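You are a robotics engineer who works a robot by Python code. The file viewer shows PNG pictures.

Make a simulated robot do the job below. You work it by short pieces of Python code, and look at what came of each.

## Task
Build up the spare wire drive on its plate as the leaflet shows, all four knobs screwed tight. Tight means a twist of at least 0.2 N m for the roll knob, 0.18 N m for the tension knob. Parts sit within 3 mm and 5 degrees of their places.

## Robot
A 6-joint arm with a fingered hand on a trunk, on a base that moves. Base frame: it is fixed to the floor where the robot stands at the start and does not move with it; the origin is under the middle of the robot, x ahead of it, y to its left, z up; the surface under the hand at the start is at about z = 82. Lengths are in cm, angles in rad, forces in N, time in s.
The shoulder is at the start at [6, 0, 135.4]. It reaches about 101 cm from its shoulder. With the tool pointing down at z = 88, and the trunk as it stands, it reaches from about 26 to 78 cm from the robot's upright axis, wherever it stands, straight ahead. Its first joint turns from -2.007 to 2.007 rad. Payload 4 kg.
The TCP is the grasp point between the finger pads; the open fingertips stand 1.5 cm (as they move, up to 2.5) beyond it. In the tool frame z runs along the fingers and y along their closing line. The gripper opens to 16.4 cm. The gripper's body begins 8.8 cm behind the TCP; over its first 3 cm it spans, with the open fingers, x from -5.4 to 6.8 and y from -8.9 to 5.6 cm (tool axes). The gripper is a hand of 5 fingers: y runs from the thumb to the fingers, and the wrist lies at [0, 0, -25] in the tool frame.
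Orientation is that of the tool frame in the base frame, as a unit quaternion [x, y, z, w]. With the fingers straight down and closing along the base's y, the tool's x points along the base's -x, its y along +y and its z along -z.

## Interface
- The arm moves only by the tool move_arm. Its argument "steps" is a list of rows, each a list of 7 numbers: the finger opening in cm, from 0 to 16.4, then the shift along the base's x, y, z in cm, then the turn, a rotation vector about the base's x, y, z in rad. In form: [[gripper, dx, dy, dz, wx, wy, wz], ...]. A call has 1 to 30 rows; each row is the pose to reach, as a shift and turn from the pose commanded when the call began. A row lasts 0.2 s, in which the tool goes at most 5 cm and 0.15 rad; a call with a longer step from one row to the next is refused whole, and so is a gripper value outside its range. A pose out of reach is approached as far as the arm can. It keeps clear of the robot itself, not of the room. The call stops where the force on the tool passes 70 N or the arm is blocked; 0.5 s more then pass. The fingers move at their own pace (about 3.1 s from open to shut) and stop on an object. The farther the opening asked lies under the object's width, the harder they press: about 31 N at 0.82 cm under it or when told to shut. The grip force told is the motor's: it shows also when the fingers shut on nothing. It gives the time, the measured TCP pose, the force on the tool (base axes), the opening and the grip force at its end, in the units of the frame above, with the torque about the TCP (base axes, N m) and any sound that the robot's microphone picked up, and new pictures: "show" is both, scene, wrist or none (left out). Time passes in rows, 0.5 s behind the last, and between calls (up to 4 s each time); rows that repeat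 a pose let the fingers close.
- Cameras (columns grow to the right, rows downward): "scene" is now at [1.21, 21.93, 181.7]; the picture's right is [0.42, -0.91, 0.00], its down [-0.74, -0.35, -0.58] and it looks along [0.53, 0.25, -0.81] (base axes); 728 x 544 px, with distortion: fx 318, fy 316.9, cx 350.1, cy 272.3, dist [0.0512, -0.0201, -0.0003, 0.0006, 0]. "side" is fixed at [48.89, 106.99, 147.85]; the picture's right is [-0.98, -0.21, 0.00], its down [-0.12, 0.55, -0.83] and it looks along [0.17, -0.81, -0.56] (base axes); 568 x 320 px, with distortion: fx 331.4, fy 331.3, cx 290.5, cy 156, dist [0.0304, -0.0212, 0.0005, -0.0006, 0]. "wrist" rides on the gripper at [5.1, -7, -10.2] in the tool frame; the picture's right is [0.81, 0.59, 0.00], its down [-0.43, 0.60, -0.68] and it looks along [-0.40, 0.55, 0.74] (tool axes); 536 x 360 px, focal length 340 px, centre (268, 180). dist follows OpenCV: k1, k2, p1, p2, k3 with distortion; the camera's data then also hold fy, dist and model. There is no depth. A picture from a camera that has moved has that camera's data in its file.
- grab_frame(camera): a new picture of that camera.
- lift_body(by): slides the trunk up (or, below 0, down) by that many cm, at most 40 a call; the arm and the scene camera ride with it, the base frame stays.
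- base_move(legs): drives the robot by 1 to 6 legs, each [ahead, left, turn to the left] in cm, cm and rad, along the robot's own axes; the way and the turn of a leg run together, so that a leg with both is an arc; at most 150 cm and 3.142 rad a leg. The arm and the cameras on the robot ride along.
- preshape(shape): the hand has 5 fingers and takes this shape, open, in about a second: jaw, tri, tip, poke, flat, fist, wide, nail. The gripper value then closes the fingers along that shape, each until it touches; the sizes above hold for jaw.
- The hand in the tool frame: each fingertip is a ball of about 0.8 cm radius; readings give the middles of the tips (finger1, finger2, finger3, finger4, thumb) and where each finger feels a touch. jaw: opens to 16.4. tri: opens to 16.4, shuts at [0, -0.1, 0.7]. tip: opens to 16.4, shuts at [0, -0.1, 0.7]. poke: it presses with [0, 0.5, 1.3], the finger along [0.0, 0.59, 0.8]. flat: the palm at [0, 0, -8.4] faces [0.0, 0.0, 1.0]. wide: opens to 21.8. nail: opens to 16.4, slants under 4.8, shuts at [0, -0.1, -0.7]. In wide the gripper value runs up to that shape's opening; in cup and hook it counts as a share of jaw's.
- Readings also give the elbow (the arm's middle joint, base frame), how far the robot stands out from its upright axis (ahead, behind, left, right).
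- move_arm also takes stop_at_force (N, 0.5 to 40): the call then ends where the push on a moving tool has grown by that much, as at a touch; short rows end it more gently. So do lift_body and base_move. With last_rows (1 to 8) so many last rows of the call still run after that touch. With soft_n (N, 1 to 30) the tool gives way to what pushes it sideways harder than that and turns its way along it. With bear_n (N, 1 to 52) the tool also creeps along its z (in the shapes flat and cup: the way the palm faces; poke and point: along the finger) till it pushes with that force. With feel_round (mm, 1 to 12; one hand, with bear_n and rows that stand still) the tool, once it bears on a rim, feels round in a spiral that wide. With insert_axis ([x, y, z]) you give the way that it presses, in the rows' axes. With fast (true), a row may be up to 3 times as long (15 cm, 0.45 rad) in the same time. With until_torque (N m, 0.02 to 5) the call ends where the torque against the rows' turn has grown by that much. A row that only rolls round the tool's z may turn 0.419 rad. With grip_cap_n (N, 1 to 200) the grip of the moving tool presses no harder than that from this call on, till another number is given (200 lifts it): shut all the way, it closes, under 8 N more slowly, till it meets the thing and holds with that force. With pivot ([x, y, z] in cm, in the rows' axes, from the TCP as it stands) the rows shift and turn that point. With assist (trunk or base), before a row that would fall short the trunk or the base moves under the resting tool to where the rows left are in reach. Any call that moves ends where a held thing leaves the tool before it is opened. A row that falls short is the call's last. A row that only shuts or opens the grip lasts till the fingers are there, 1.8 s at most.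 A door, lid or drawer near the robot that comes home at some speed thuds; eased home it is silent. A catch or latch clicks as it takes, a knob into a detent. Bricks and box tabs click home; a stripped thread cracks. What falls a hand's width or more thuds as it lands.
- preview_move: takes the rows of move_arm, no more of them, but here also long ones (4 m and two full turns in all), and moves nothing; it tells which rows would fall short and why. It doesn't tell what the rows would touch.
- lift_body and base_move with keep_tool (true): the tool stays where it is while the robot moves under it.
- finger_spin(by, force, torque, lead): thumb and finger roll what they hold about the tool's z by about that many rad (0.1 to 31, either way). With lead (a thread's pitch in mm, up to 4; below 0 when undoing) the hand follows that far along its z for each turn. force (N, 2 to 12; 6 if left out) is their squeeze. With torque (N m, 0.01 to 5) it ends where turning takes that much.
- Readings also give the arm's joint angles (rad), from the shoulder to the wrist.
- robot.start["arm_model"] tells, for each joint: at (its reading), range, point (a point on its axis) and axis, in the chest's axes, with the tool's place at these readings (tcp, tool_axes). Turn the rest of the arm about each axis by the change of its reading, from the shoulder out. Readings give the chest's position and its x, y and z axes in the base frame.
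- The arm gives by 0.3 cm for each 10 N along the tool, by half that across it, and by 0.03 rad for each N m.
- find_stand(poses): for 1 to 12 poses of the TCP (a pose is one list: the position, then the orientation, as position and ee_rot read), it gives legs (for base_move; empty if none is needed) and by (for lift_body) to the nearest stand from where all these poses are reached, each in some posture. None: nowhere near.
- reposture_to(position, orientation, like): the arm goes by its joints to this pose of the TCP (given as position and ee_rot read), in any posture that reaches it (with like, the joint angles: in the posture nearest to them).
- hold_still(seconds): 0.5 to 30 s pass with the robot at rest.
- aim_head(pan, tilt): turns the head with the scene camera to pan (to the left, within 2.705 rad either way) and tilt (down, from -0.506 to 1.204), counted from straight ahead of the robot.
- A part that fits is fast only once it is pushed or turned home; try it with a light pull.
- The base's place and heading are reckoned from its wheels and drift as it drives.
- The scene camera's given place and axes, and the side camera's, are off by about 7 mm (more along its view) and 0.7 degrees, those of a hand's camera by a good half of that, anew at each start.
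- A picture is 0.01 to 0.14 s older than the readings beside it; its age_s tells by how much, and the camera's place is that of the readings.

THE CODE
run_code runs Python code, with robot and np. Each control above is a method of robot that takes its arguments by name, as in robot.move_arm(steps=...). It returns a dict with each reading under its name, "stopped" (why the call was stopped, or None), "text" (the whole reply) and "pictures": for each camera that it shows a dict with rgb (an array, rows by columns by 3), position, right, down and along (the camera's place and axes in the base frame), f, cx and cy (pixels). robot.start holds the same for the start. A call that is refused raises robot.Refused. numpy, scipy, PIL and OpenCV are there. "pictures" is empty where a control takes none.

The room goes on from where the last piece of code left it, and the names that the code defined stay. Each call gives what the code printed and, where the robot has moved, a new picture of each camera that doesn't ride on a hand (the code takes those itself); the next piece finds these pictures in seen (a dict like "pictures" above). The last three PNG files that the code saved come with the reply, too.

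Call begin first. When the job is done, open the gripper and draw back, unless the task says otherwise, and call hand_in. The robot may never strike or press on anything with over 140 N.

Request:
begin()

```text
The code runs in /workdir/runs/start0.
time_s: 0.0
position: [49.51, -11.05, 119.85]
ee_rot: [0.0, 1.0, 0.0, -0.001]
force: [0.1, 0.0, 0.0]
wrist_torque: [0.0, 0.01, -0.02]
width: 16.42
gripper_force: 0.0
shape: jaw
fingertips: [[8.48, -2.84, 0.74], [5.3, 7.32, 0.71], [-5.33, 7.28, 0.74], [-8.49, -2.76, 0.65], [-0.03, -9.01, 0.72]]
joint angles: [0.253, 0.236, 0.0, 2.061, 0.0, 0.845, -1.824]
elbow: [17.59, -3.01, 168.99]
trunk travel left (down, up): [-88.2, 10.8]
robot x, y, heading: [-0.07, 0.3, -0.003]
stands out: [59.2, 30.8, 30.8, 30.8]
chest position: [0.19, 0.04, 135.49]
chest axes: [[1.0, 0.0, -0.0011], [0.0, 1.0, -0.0005], [0.0011, 0.0005, 1.0]]
head pan, tilt: [0.44, 0.949]
at 0 s; pictures: scene, side
```

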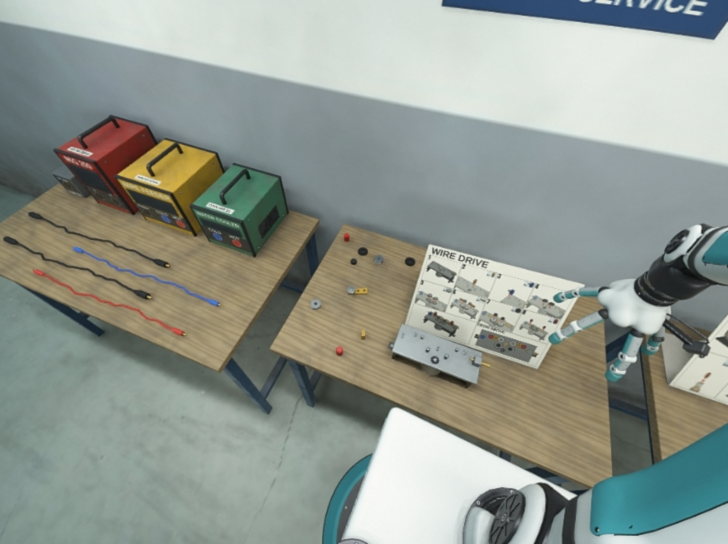

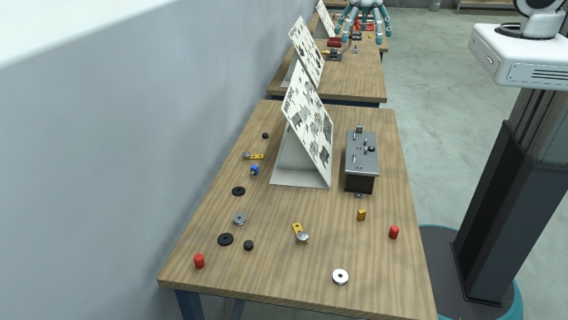

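```python
import json, cv2
from PIL import Image
print(robot.start.keys())
print(robot.start['arm_model'])
for k,v in robot.start['pictures'].items():
    print(k,{a:(b if a!='rgb' else b.shape) for a,b in v.items()})
def save(img,name,scale=1,crop=None):
    if isinstance(img,dict): img=img['rgb']
    if crop is not None:
        x0,y0,x1,y1=crop; img=img[y0:y1,x0:x1]
    if scale!=1: img=cv2.resize(img,None,fx=scale,fy=scale,interpolation=cv2.INTER_CUBIC)
    Image.fromarray(img).save(name)
save(robot.start['pictures']['scene'],'a.png',4,(280,210,610,410))
w=robot.grab_frame(camera='wrist')
print(w['text'])
save(w['pictures']['wrist'],'b.png',2)
save(robot.start['pictures']['side'],'c.png',4,(150,80,440,320))
```

```text
dict_keys(['stopped', 'text', 'time_s', 'position', 'ee_rot', 'force', 'wrist_torque', 'width', 'gripper_force', 'shape', 'fingertips', 'joint angles', 'elbow', 'trunk travel left (down, up)', 'robot x, y, heading', 'stands out', 'chest position', 'chest axes', 'head pan, tilt', 'pictures', 'arm_model'])
{'at': [0.2529, 0.23475, 0.0, 2.06176, 0.0, 0.84509, -1.82369], 'range': [[-1.95477, 1.95477], [-0.31416, 2.70526], [0.0, 0.0], [0.03491, 2.56563], [-2.86234, 2.86234], [-1.41372, 1.41372], [-3.00197, 3.00197]], 'point': [[5.86, -0.06, -9.96], [5.85, -0.07, 0.04], [8.22, -0.69, 10.33], [17.43, -3.08, 33.45], [29.31, -6.15, 27.79], [49.23, -11.28, 9.57], [49.24, -11.28, 2.57]], 'axis': [[0.0011, 0.0005, -1.0], [0.2502, 0.9682, 0.0008], [0.0, 0.0, 0.0], [0.2502, 0.9682, 0.0008], [0.725, -0.1868, -0.663], [0.2501, 0.9682, 0.0007], [0.0011, 0.0004, -1.0]], 'slides': [False, False, False, False, False, False, False], 'tcp': [49.26, -11.27, -15.43], 'tool_axes': [[-1.0, 0.0, -0.0011], [0.0, 1.0, 0.0004], [0.0011, 0.0004, -1.0]]}
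scene {'position': array([  1.21,  21.93, 181.7 ]), 'right': array([ 0.425 , -0.9052,  0.    ]), 'down': array([-0.7369, -0.346 , -0.5808]), 'along': array([ 0.5257,  0.2469, -0.8141]), 'f': 318.0, 'cx': 350.1, 'cy': 272.3, 'fy': 316.9, 'dist': array([ 0.0512, -0.0201, -0.0003,  0.0006,  0.    ]), 'model': 'radial', 'age_s': 0.111, 'rgb': (544, 728, 3)}
wrist {'position': array([ 44.52, -18.18, 129.97]), 'right': array([-8.089e-01,  5.878e-01,  8.000e-04]), 'down': array([0.4335, 0.5957, 0.6762]), 'along': array([ 0.397 ,  0.5474, -0.7367]), 'f': 340.5, 'cx': 268.0, 'cy': 180.0, 'age_s': 0.082, 'rgb': (360, 536, 3)}
side {'position': array([ 48.89, 106.99, 147.85]), 'right': array([-0.9778, -0.2094,  0.    ]), 'down': array([-0.1175,  0.5485, -0.8278]), 'along': array([ 0.1734, -0.8095, -0.561 ]), 'f': 331.4, 'cx': 290.5, 'cy': 156.0, 'fy': 331.3, 'dist': array([ 0.0304, -0.0212,  0.0005, -0.0006,  0.    ]), 'model': 'radial', 'age_s': 0.104, 'rgb': (320, 568, 3)}
taken
at 0 s; pictures: a.png, b.png, c.png
```

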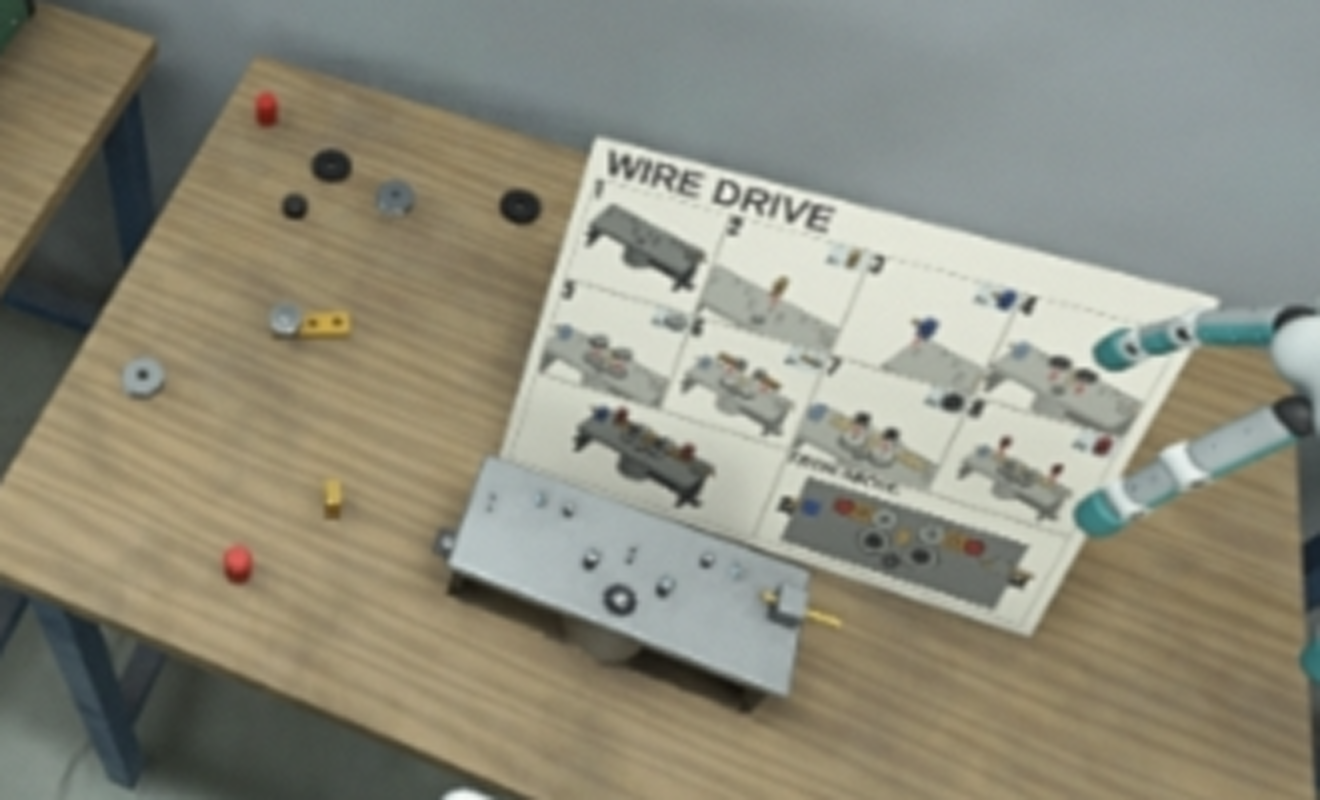

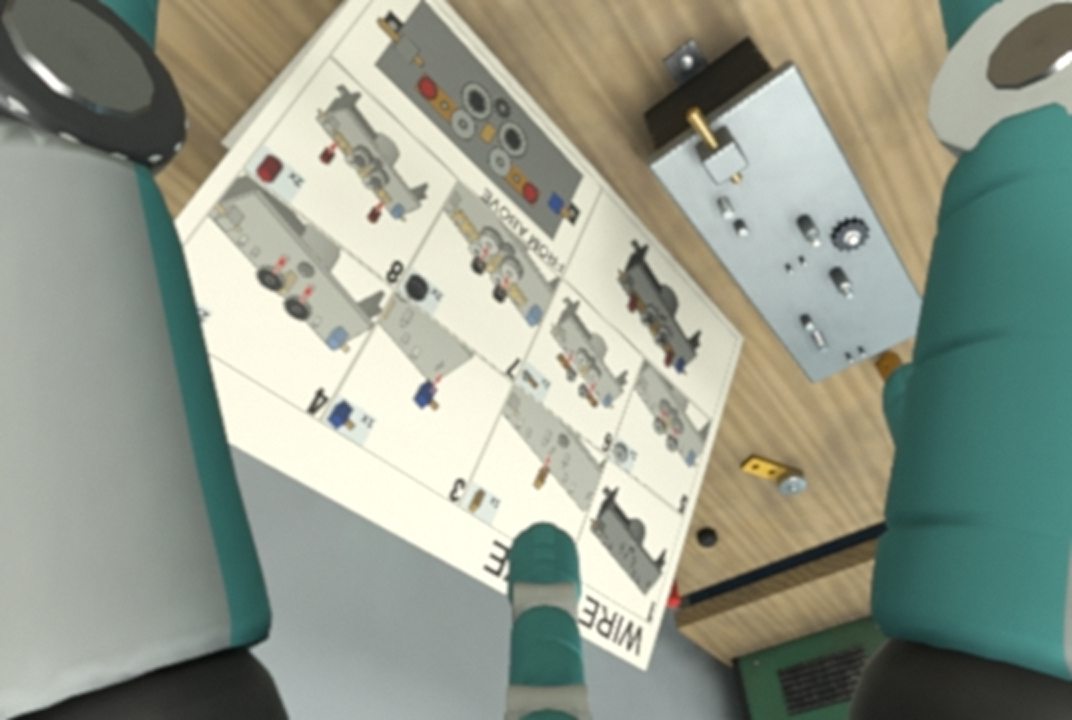

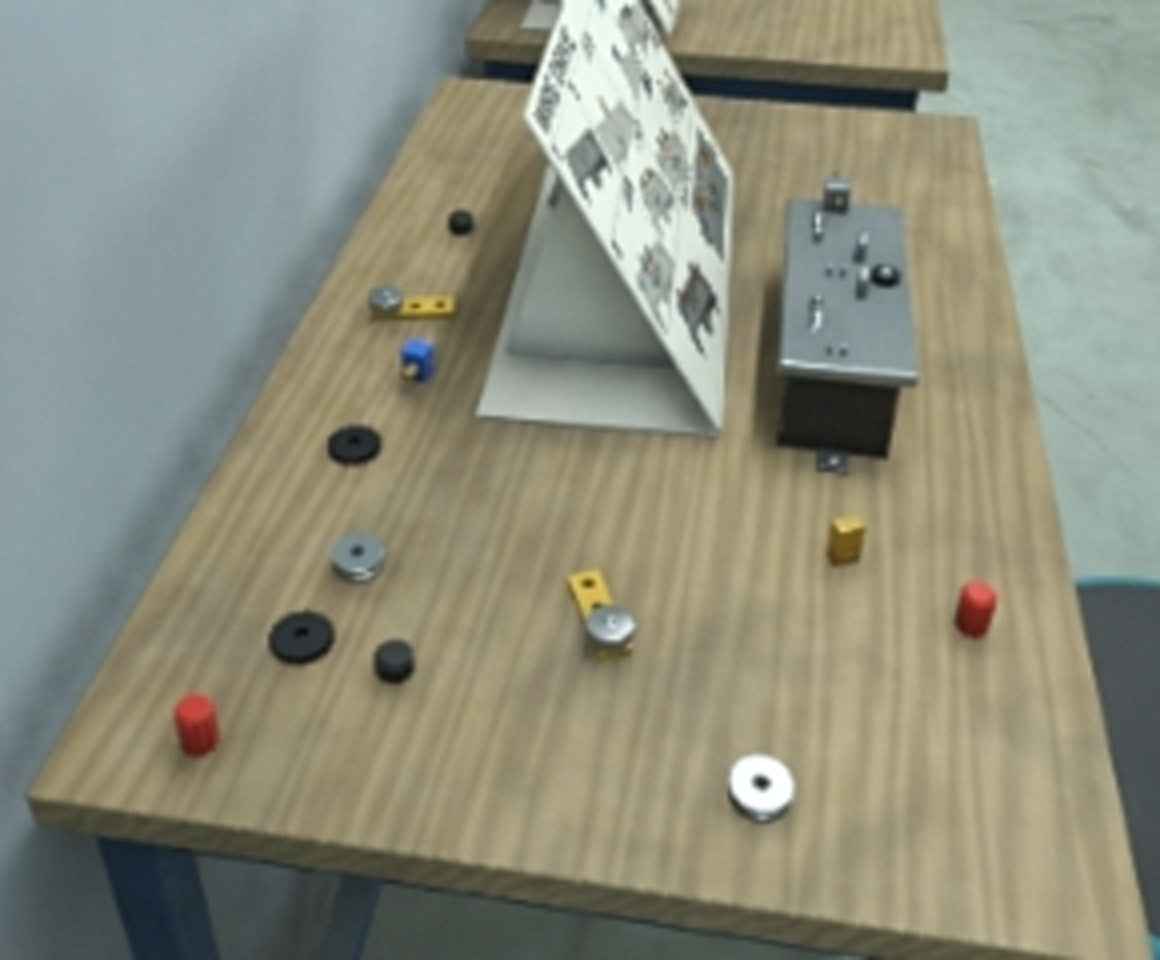

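```python
from scipy.spatial.transform import Rotation as Rot
np.set_printoptions(precision=3,suppress=True,linewidth=150)
def ray(p,u,v):
    fy=p.get('fy',p['f'])
    if 'dist' in p and p['dist'] is not None:
        K=np.array([[p['f'],0,p['cx']],[0,fy,p['cy']],[0,0,1.]])
        x,y=cv2.undistortPoints(np.array([[[u,v]]],float),K,np.array(p['dist'],float))[0,0]
    else: x=(u-p['cx'])/p['f']; y=(v-p['cy'])/fy
    d=x*np.array(p['right'])+y*np.array(p['down'])+np.array(p['along'])
    return np.array(p['position'],float),d/np.linalg.norm(d)
def onz(p,u,v,z):
    o,d=ray(p,u,v); return o+d*(z-o[2])/d[2]
def proj(p,X):
    X=np.atleast_2d(np.array(X,float))-np.array(p['position'])
    c=np.stack([X@p['right'],X@p['down'],X@p['along']],1)
    x=c[:,0]/c[:,2]; y=c[:,1]/c[:,2]
    if 'dist' in p and p['dist'] is not None:
        k1,k2,p1,p2,k3=p['dist']; r2=x*x+y*y; s=1+k1*r2+k2*r2*r2+k3*r2**3
        x,y=x*s+2*p1*x*y+p2*(r2+2*x*x), y*s+p1*(r2+2*y*y)+2*p2*x*y
    return np.stack([p['f']*x+p['cx'],p.get('fy',p['f'])*y+p['cy']],1).squeeze()
def tri(obs):
    A=np.zeros((3,3));b=np.zeros(3);R=[]
    for p,u,v in obs:
        o,d=ray(p,u,v);M=np.eye(3)-np.outer(d,d);A+=M;b+=M@o;R.append((o,M))
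    X=np.linalg.solve(A,b);return X,[round(float(np.linalg.norm(M@(X-o))),3) for o,M in R]
S0=robot.start['pictures']['scene'];D0=robot.start['pictures']['side'];W0=robot.start['pictures']['wrist']
def s(u,v): return (S0,280+u/4,210+v/4)
def d(u,v): return (D0,150+u/4,80+v/4)
pairs={'red1':(s(266,108),d(197,725)),'gear1':(s(331,165),d(301,636)),'bk1':(s(294,206),d(394,661)),'roll1':(s(394,198),d(358,556)),'gear2':(s(520,206),d(354,443)),'arm1roll':(s(285,320),d(611,626)),'roll2':(s(143,377),d(761,786)),'brass':(s(332,497),d(846,540)),'red2':(s(238,564),d(976,608)),'pinion':(s(620,599),d(885,274)),'pl_a':(s(490,457),d(781,362)),'pl_b':(s(449,560),d(917,372)),'pl_c':(s(809,572),d(789,201)),'pl_d':(s(789,692),d(903,207)),'leafTL':(s(597,138),d(526,118)),'leafBR':(s(1032,634),d(733,180)),'tabcorner':(s(257,58),d(30,797))}
for k,v in pairs.items(): print(k,*tri(v))
for k,uv in {'blue':(417,360),'arm2':(385,298),'arm2end':(450,305),'bk2':(460,222),'standbackL':(478,414),'standfrontL':(720,433)}.items(): print(k,onz(*d(*uv),82.7))
print(robot.start['text'])
R0=Rot.from_quat(robot.start['ee_rot']).as_matrix()
print(R0.T@(W0['position']-robot.start['position']),R0.T@W0['right'],R0.T@W0['down'],R0.T@W0['along'])
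```

```text
red1 [80.959 61.04  82.563] [0.003, 0.003]
gear1 [77.96  52.229 81.211] [0.085, 0.085]
bk1 [71.253 53.293 81.633] [0.068, 0.068]
roll1 [76.643 44.764 81.388] [0.124, 0.124]
gear2 [81.099 33.112 81.239] [0.107, 0.107]
arm1roll [58.224 48.232 82.428] [0.011, 0.011]
roll2 [47.733 57.493 81.539] [0.032, 0.032]
brass [43.756 37.209 82.624] [0.09, 0.09]
red2 [35.21  41.748 82.578] [0.053, 0.053]
pinion [42.317 13.668 89.905] [0.05, 0.05]
pl_a [49.595 26.183 89.032] [0.038, 0.038]
pl_b [39.861 26.084 89.592] [0.061, 0.061]
pl_c [50.798  1.479 88.911] [0.125, 0.125]
pl_d [40.975  1.105 89.323] [0.22, 0.22]
leafTL [ 68.606  27.062 107.561] [0.111, 0.111]
leafBR [ 57.334 -16.909  80.628] [0.39, 0.39]
tabcorner [89.351 66.089 80.071] [0.138, 0.138]
blue [78.988 23.529 82.7  ]
arm2 [84.478 15.324 82.7  ]
arm2end [78.575 15.185 82.7  ]
bk2 [81.59  1.26 82.7 ]
standbackL [72.23  29.314 82.7  ]
standfrontL [53.51  27.665 82.7  ]
time_s: 0.0
position: [49.51, -11.05, 119.85]
ee_rot: [0.0, 1.0, 0.0, -0.001]
force: [0.1, 0.0, 0.0]
wrist_torque: [0.0, 0.01, -0.02]
width: 16.42
gripper_force: 0.0
shape: jaw
fingertips: [[8.48, -2.84, 0.74], [5.3, 7.32, 0.71], [-5.33, 7.28, 0.74], [-8.49, -2.76, 0.65], [-0.03, -9.01, 0.72]]
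joint angles: [0.253, 0.236, 0.0, 2.061, 0.0, 0.845, -1.824]
elbow: [17.59, -3.01, 168.99]
trunk travel left (down, up): [-88.2, 10.8]
robot x, y, heading: [-0.07, 0.3, -0.003]
stands out: [59.2, 30.8, 30.8, 30.8]
chest position: [0.19, 0.04, 135.49]
chest axes: [[1.0, 0.0, -0.0011], [0.0, 1.0, -0.0005], [0.0011, 0.0005, 1.0]]
head pan, tilt: [0.44, 0.949]
[  5.01  -7.13 -10.11] [0.809 0.588 0.001] [-0.432  0.596 -0.677] [-0.398  0.547  0.736]
at 0 s; pictures: none, as the robot has not moved
```

```python
RD=np.diag([-1.,1,-1])
CP=R0.T@(W0['position']-robot.start['position']); CR=np.stack([R0.T@W0['right'],R0.T@W0['down'],R0.T@W0['along']],1)
st={'r':robot.start,'g':16.4}
def Rz(a): return Rot.from_rotvec([0,0,a]).as_matrix()
def Ry(a): return Rot.from_rotvec([0,a,0]).as_matrix()
def Rx(a): return Rot.from_rotvec([a,0,0]).as_matrix()
def down(psi): return Rz(psi)@RD
def P(): return np.array(st['r']['position'],float)
def RM(): return Rot.from_quat(st['r']['ee_rot']).as_matrix()
def upd(r):
    if 'position' in r: st['r']=r
    return r
def brief(r=None,tag=''):
    r=r or st['r']
    R=Rot.from_quat(r['ee_rot']).as_matrix(); e=Rot.from_matrix(R@RD.T).as_euler('ZYX')
    print(tag,'t',r['time_s'],'pos',r['position'],'ypr',e,'F',r['force'],'T',r['wrist_torque'],'w',r['width'],'gf',r['gripper_force'],'stop',r['stopped'])
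def rows_to(pos,R=None,g=None,step=4.0,rstep=0.12,p0=None,Rs=None):
    p0=P() if p0 is None else p0; Rs=RM() if Rs is None else Rs
    dp=np.array(pos,float)-p0
    rv=np.zeros(3) if R is None else Rot.from_matrix(R@Rs.T).as_rotvec()
    n=int(max(1,np.ceil(np.linalg.norm(dp)/step),np.ceil(np.linalg.norm(rv)/rstep)))
    g=st['g'] if g is None else g
    return [[float(g)]+list(map(float,dp*(i+1)/n))+list(map(float,rv*(i+1)/n)) for i in range(n)]
def go(pos,R=None,g=None,step=4.0,rstep=0.12,hold=0,quiet=False,**kw):
    if g is not None: st['g']=g
    while True:
        rows=rows_to(pos,R,None,step,rstep)
        more=len(rows)+hold>30
        rows=rows[:25] if more else rows+[rows[-1]]*hold
        r=upd(robot.move_arm(steps=rows,**kw))
        if r['stopped'] or not more: break
    if not quiet or r['stopped']: brief(r)
    return r
def prev(pos,R=None):
    rows=rows_to(pos,R,None,8,0.3)
    r=robot.preview_move(steps=rows); return r['text']
def wr():
    p=robot.grab_frame(camera='wrist')['pictures']['wrist']; p['tcp']=P(); p['R']=RM(); return p
def campose(target,dist,R):
    # TCP position so that the wrist camera looks at target from dist
    return np.array(target,float)-dist*(R@CR[:,2])-R@CP
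R=Ry(-0.25)@down(-0.942)
print(R@CR)
for tgt in [(61,5,95),(63,16,99),(63,-6,99)]:
    print(campose(tgt,25,R))
print(prev([42,5,115],R))
r=upd(robot.preshape(shape='nail')); print(r['text'])
save(wr(),'a.png',2)
```

```text
[[-0.     0.546  0.838]
 [ 1.     0.001 -0.   ]
 [-0.001  0.838 -0.546]]
[ 50.991   5.149 100.998]
[ 52.991  16.149 104.998]
[ 52.991  -5.851 104.998]
every row is in reach
fingertips at the last pose, as now bent (base frame): [[35.0, 10.1, 112.6], [44.8, 13.4, 115.1], [50.8, 4.8, 116.6], [44.7, -3.7, 115.1], [35.0, -0.5, 112.6]]
time_s: 0.9
position: [49.55, -11.03, 119.87]
ee_rot: [0.0, 1.0, -0.001, -0.001]
force: [-0.4, 0.3, -1.0]
wrist_torque: [-0.01, 0.03, 0.05]
width: 16.42
gripper_force: 0.1
shape: nail
fingertips: [[11.18, -3.5, -1.0], [5.3, 7.32, 0.71], [-5.33, 7.28, 0.74], [-11.26, -3.65, -1.04], [-0.03, -9.01, 0.72]]
joint angles: [0.251, 0.236, 0.0, 2.059, -0.002, 0.846, -1.822]
elbow: [17.61, -2.88, 169.06]
trunk travel left (down, up): [-88.2, 10.8]
robot x, y, heading: [-0.07, 0.3, -0.003]
stands out: [62.1, 30.8, 30.8, 30.8]
chest position: [0.19, 0.04, 135.49]
chest axes: [[1.0, 0.0, -0.0011], [0.0, 1.0, -0.0005], [0.0011, 0.0005, 1.0]]
head pan, tilt: [0.44, 0.949]
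at 1 s; pictures: scene, side, a.png
```

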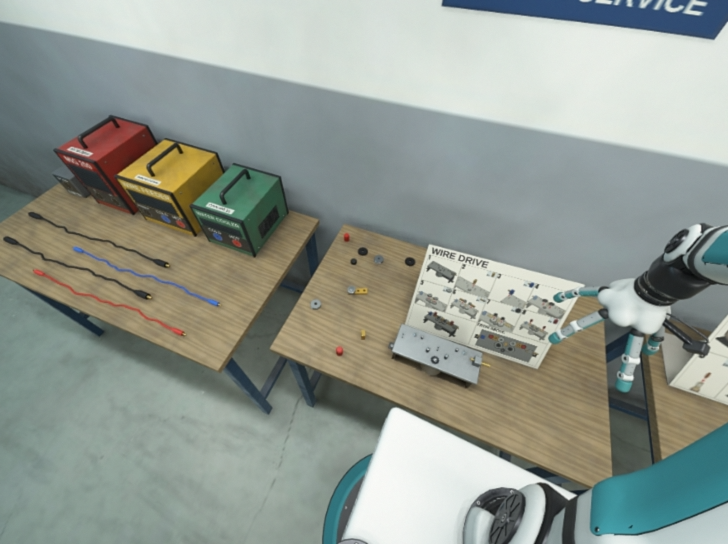

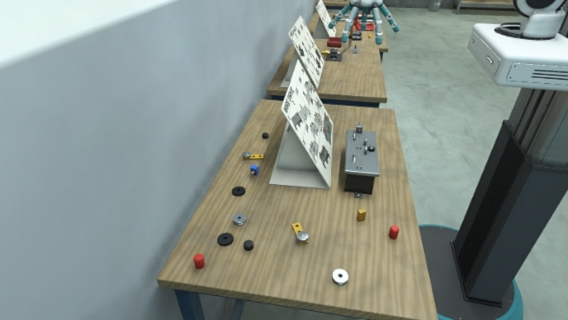

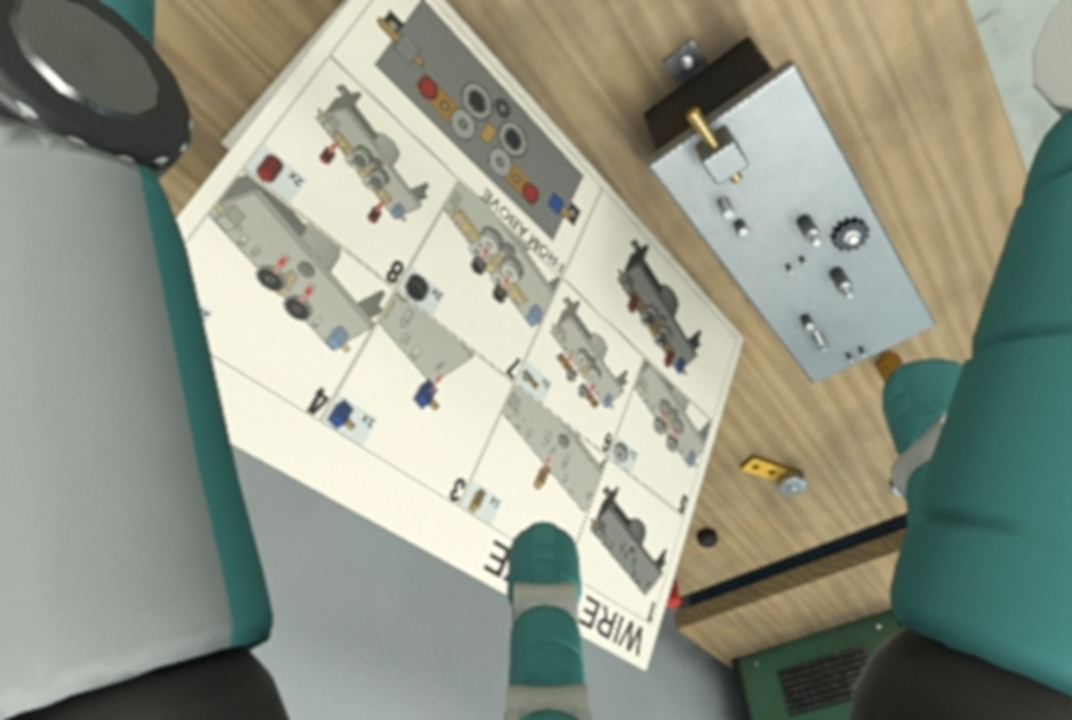

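```python
RL=Ry(-0.25)@down(-0.942)
go([46,5,112],RL)
L=[]
go([51,17,107],RL); L.append(wr())
go([52,5,107],RL); L.append(wr())
go([52,-7,107],RL); L.append(wr())
for i,p in enumerate(L): save(p['rgb'][::-1,::-1].copy(),f'l{i}.png',2.5)
```

```text
t 3.7 pos [45.87, 4.77, 111.95] ypr [-0.954 -0.148  0.208] F [-0.9, -0.3, 0.3] T [0.02, -0.01, -0.01] w 16.42 gf 0.1 stop None
 t 5.6 pos [51.12, 17.32, 106.86] ypr [-0.96  -0.146  0.198] F [0.2, 0.4, 0.0] T [-0.03, -0.01, 0.03] w 16.42 gf 0.0 stop None
 t 6.9 pos [52.0, 4.56, 107.28] ypr [-0.959 -0.145  0.209] F [0.8, 0.1, -0.3] T [0.03, -0.02, 0.01] w 16.42 gf 0.1 stop None
 t 8.6 pos [51.96, -6.59, 106.9] ypr [-0.959 -0.147  0.205] F [-0.4, 0.4, -0.3] T [-0.01, 0.01, 0.0] w 16.42 gf 0.0 stop None
at 9 s; pictures: scene, side, l0.png, l1.png, l2.png
```

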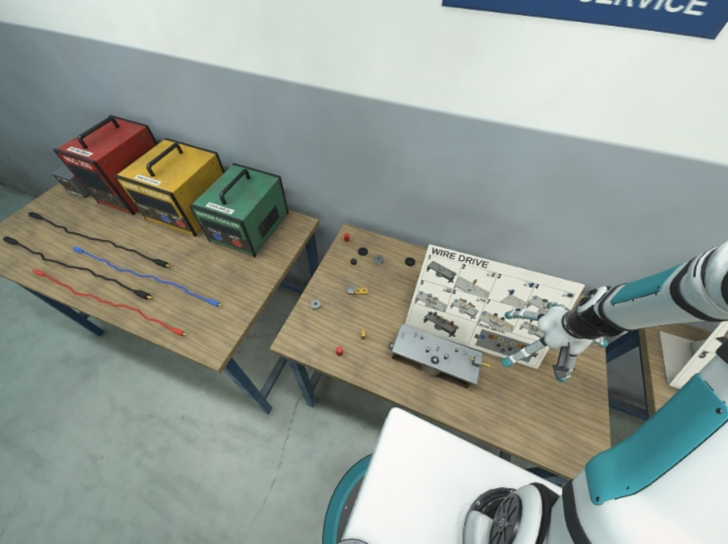

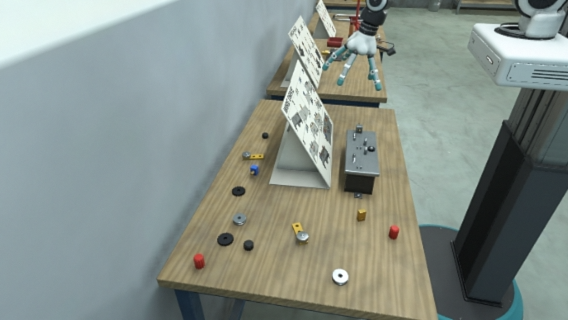

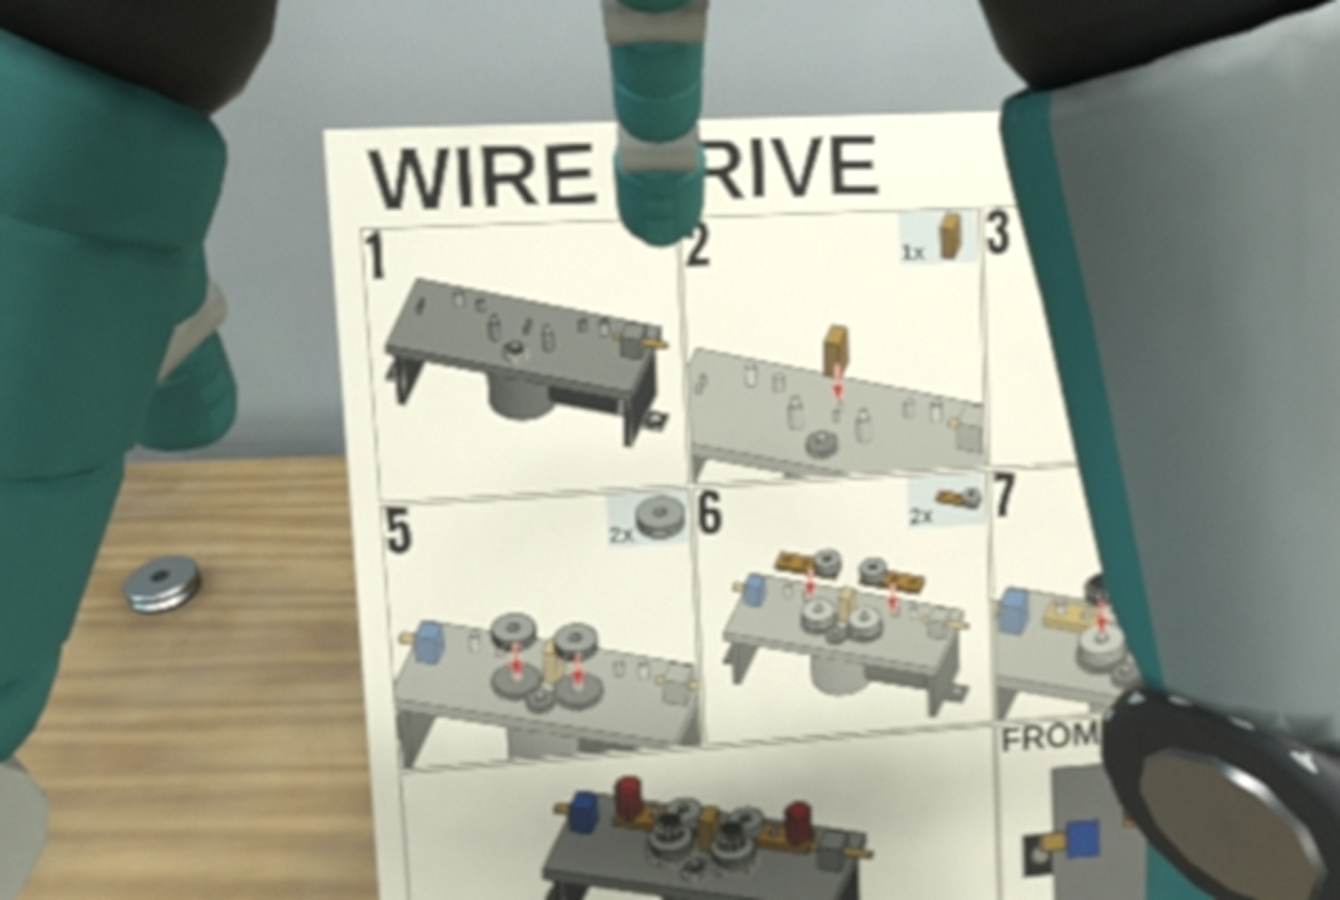

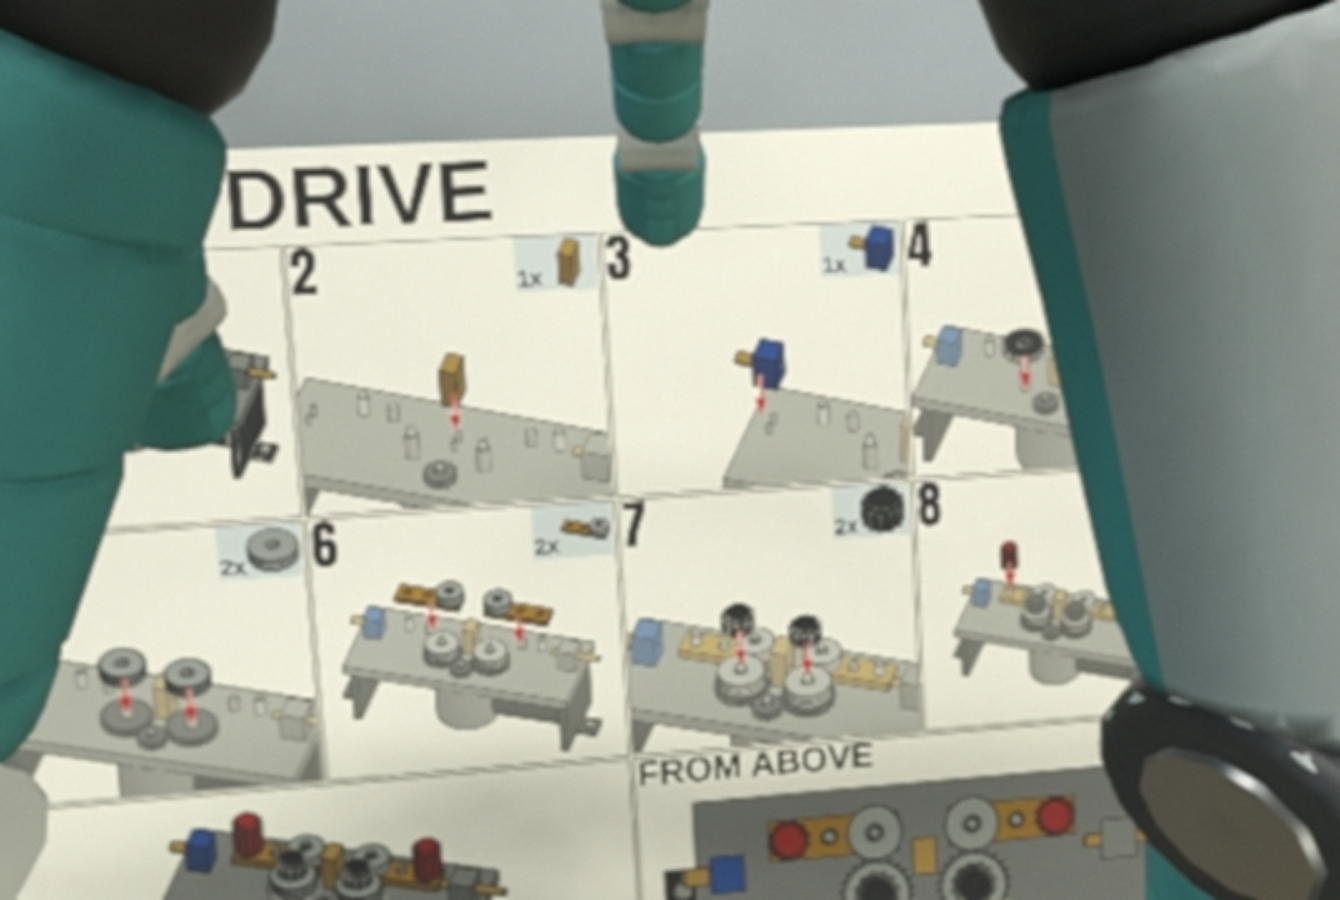

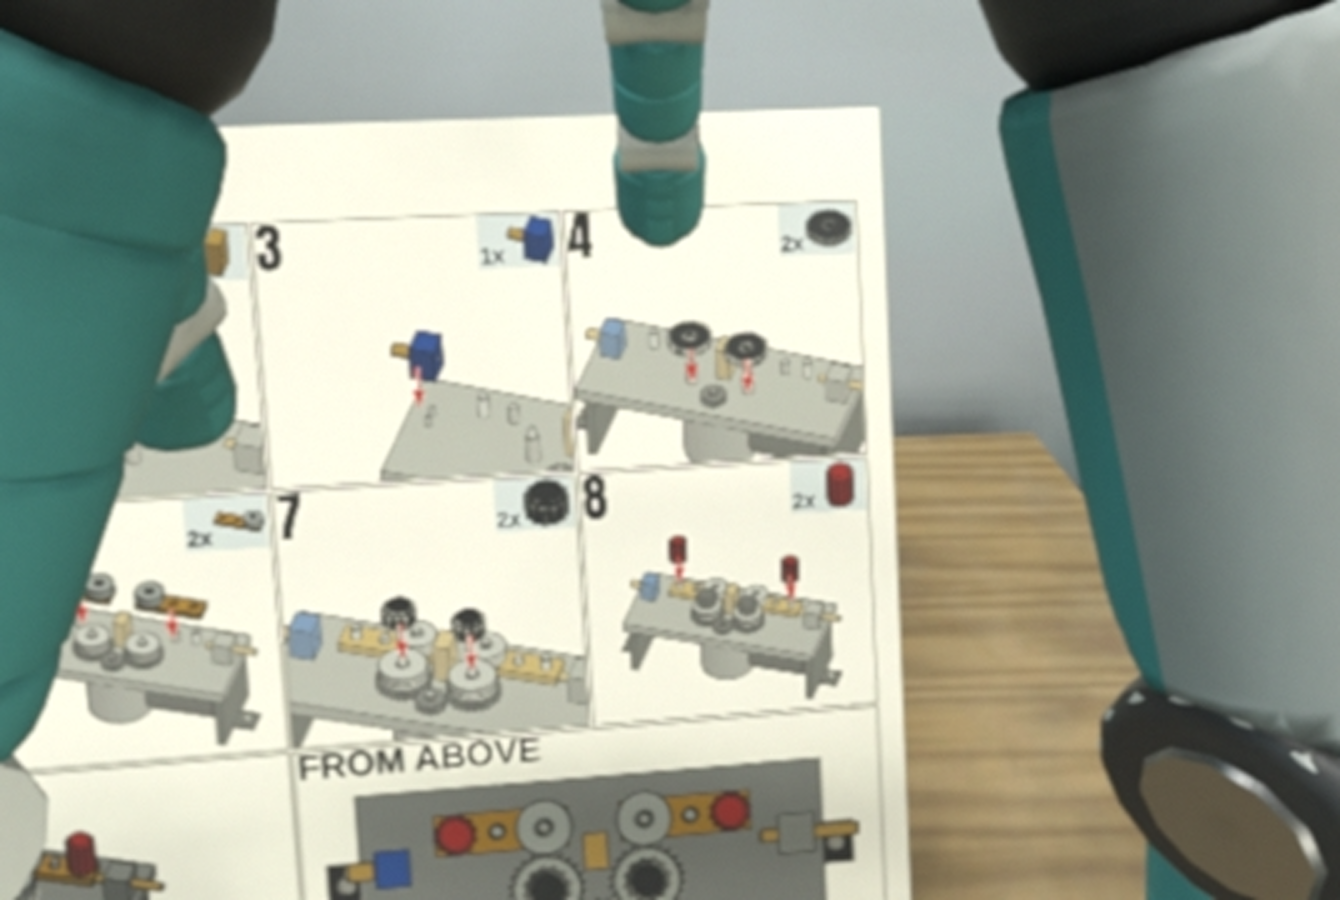

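```python
RL2=Ry(-0.0)@down(-0.942)
go([48,-5,101],RL2); 
r=upd(robot.hold_still(seconds=1)); brief()
p=wr(); L.append(p); save(p['rgb'][::-1,::-1].copy(),'l0.png',2.5)
print(RM().T@(p['position']-P()))
go([48,15,101],RL2); r=upd(robot.hold_still(seconds=1)); brief()
p=wr(); L.append(p); save(p['rgb'][::-1,::-1].copy(),'l1.png',2.5)
print(RM().T@(p['position']-P()))
go([40,14,100],Ry(0.15)@RL2); r=upd(robot.hold_still(seconds=1)); brief()
p=wr(); L.append(p); save(p['rgb'][::-1,::-1].copy(),'l2.png',2.5)
print(RM().T@(p['position']-P()))
```

```text
t 9.6 pos [48.03, -5.37, 101.04] ypr [-0.943  0.004 -0.002] F [0.1, 0.0, 0.2] T [-0.04, -0.02, 0.04] w 16.42 gf 0.0 stop None
 t 10.6 pos [48.0, -5.37, 101.08] ypr [-0.943  0.004 -0.002] F [0.2, 0.7, -0.2] T [-0.03, -0.01, -0.02] w 16.42 gf 0.0 stop None
[  5.125  -6.989 -10.229]
 t 12.4 pos [47.74, 15.23, 101.09] ypr [-0.934 -0.004  0.   ] F [0.3, -0.7, -0.1] T [-0.02, -0.01, 0.0] w 16.42 gf 0.1 stop None
 t 13.4 pos [47.8, 15.17, 101.17] ypr [-0.934 -0.004  0.002] F [0.4, -1.1, -0.6] T [0.04, 0.0, -0.03] w 16.42 gf 0.0 stop None
[  5.082  -6.93  -10.221]
 t 14.4 pos [40.15, 14.0, 99.81] ypr [-0.949  0.09  -0.127] F [-0.8, 0.0, -0.2] T [0.03, 0.01, 0.05] w 16.42 gf 0.1 stop None
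 t 15.4 pos [40.16, 14.0, 99.82] ypr [-0.951  0.091 -0.13 ] F [1.2, 0.0, -0.5] T [-0.02, 0.0, 0.02] w 16.42 gf 0.1 stop None
[  5.243  -7.025 -10.175]
at 15 s; pictures: scene, side, l0.png, l1.png, l2.png
```

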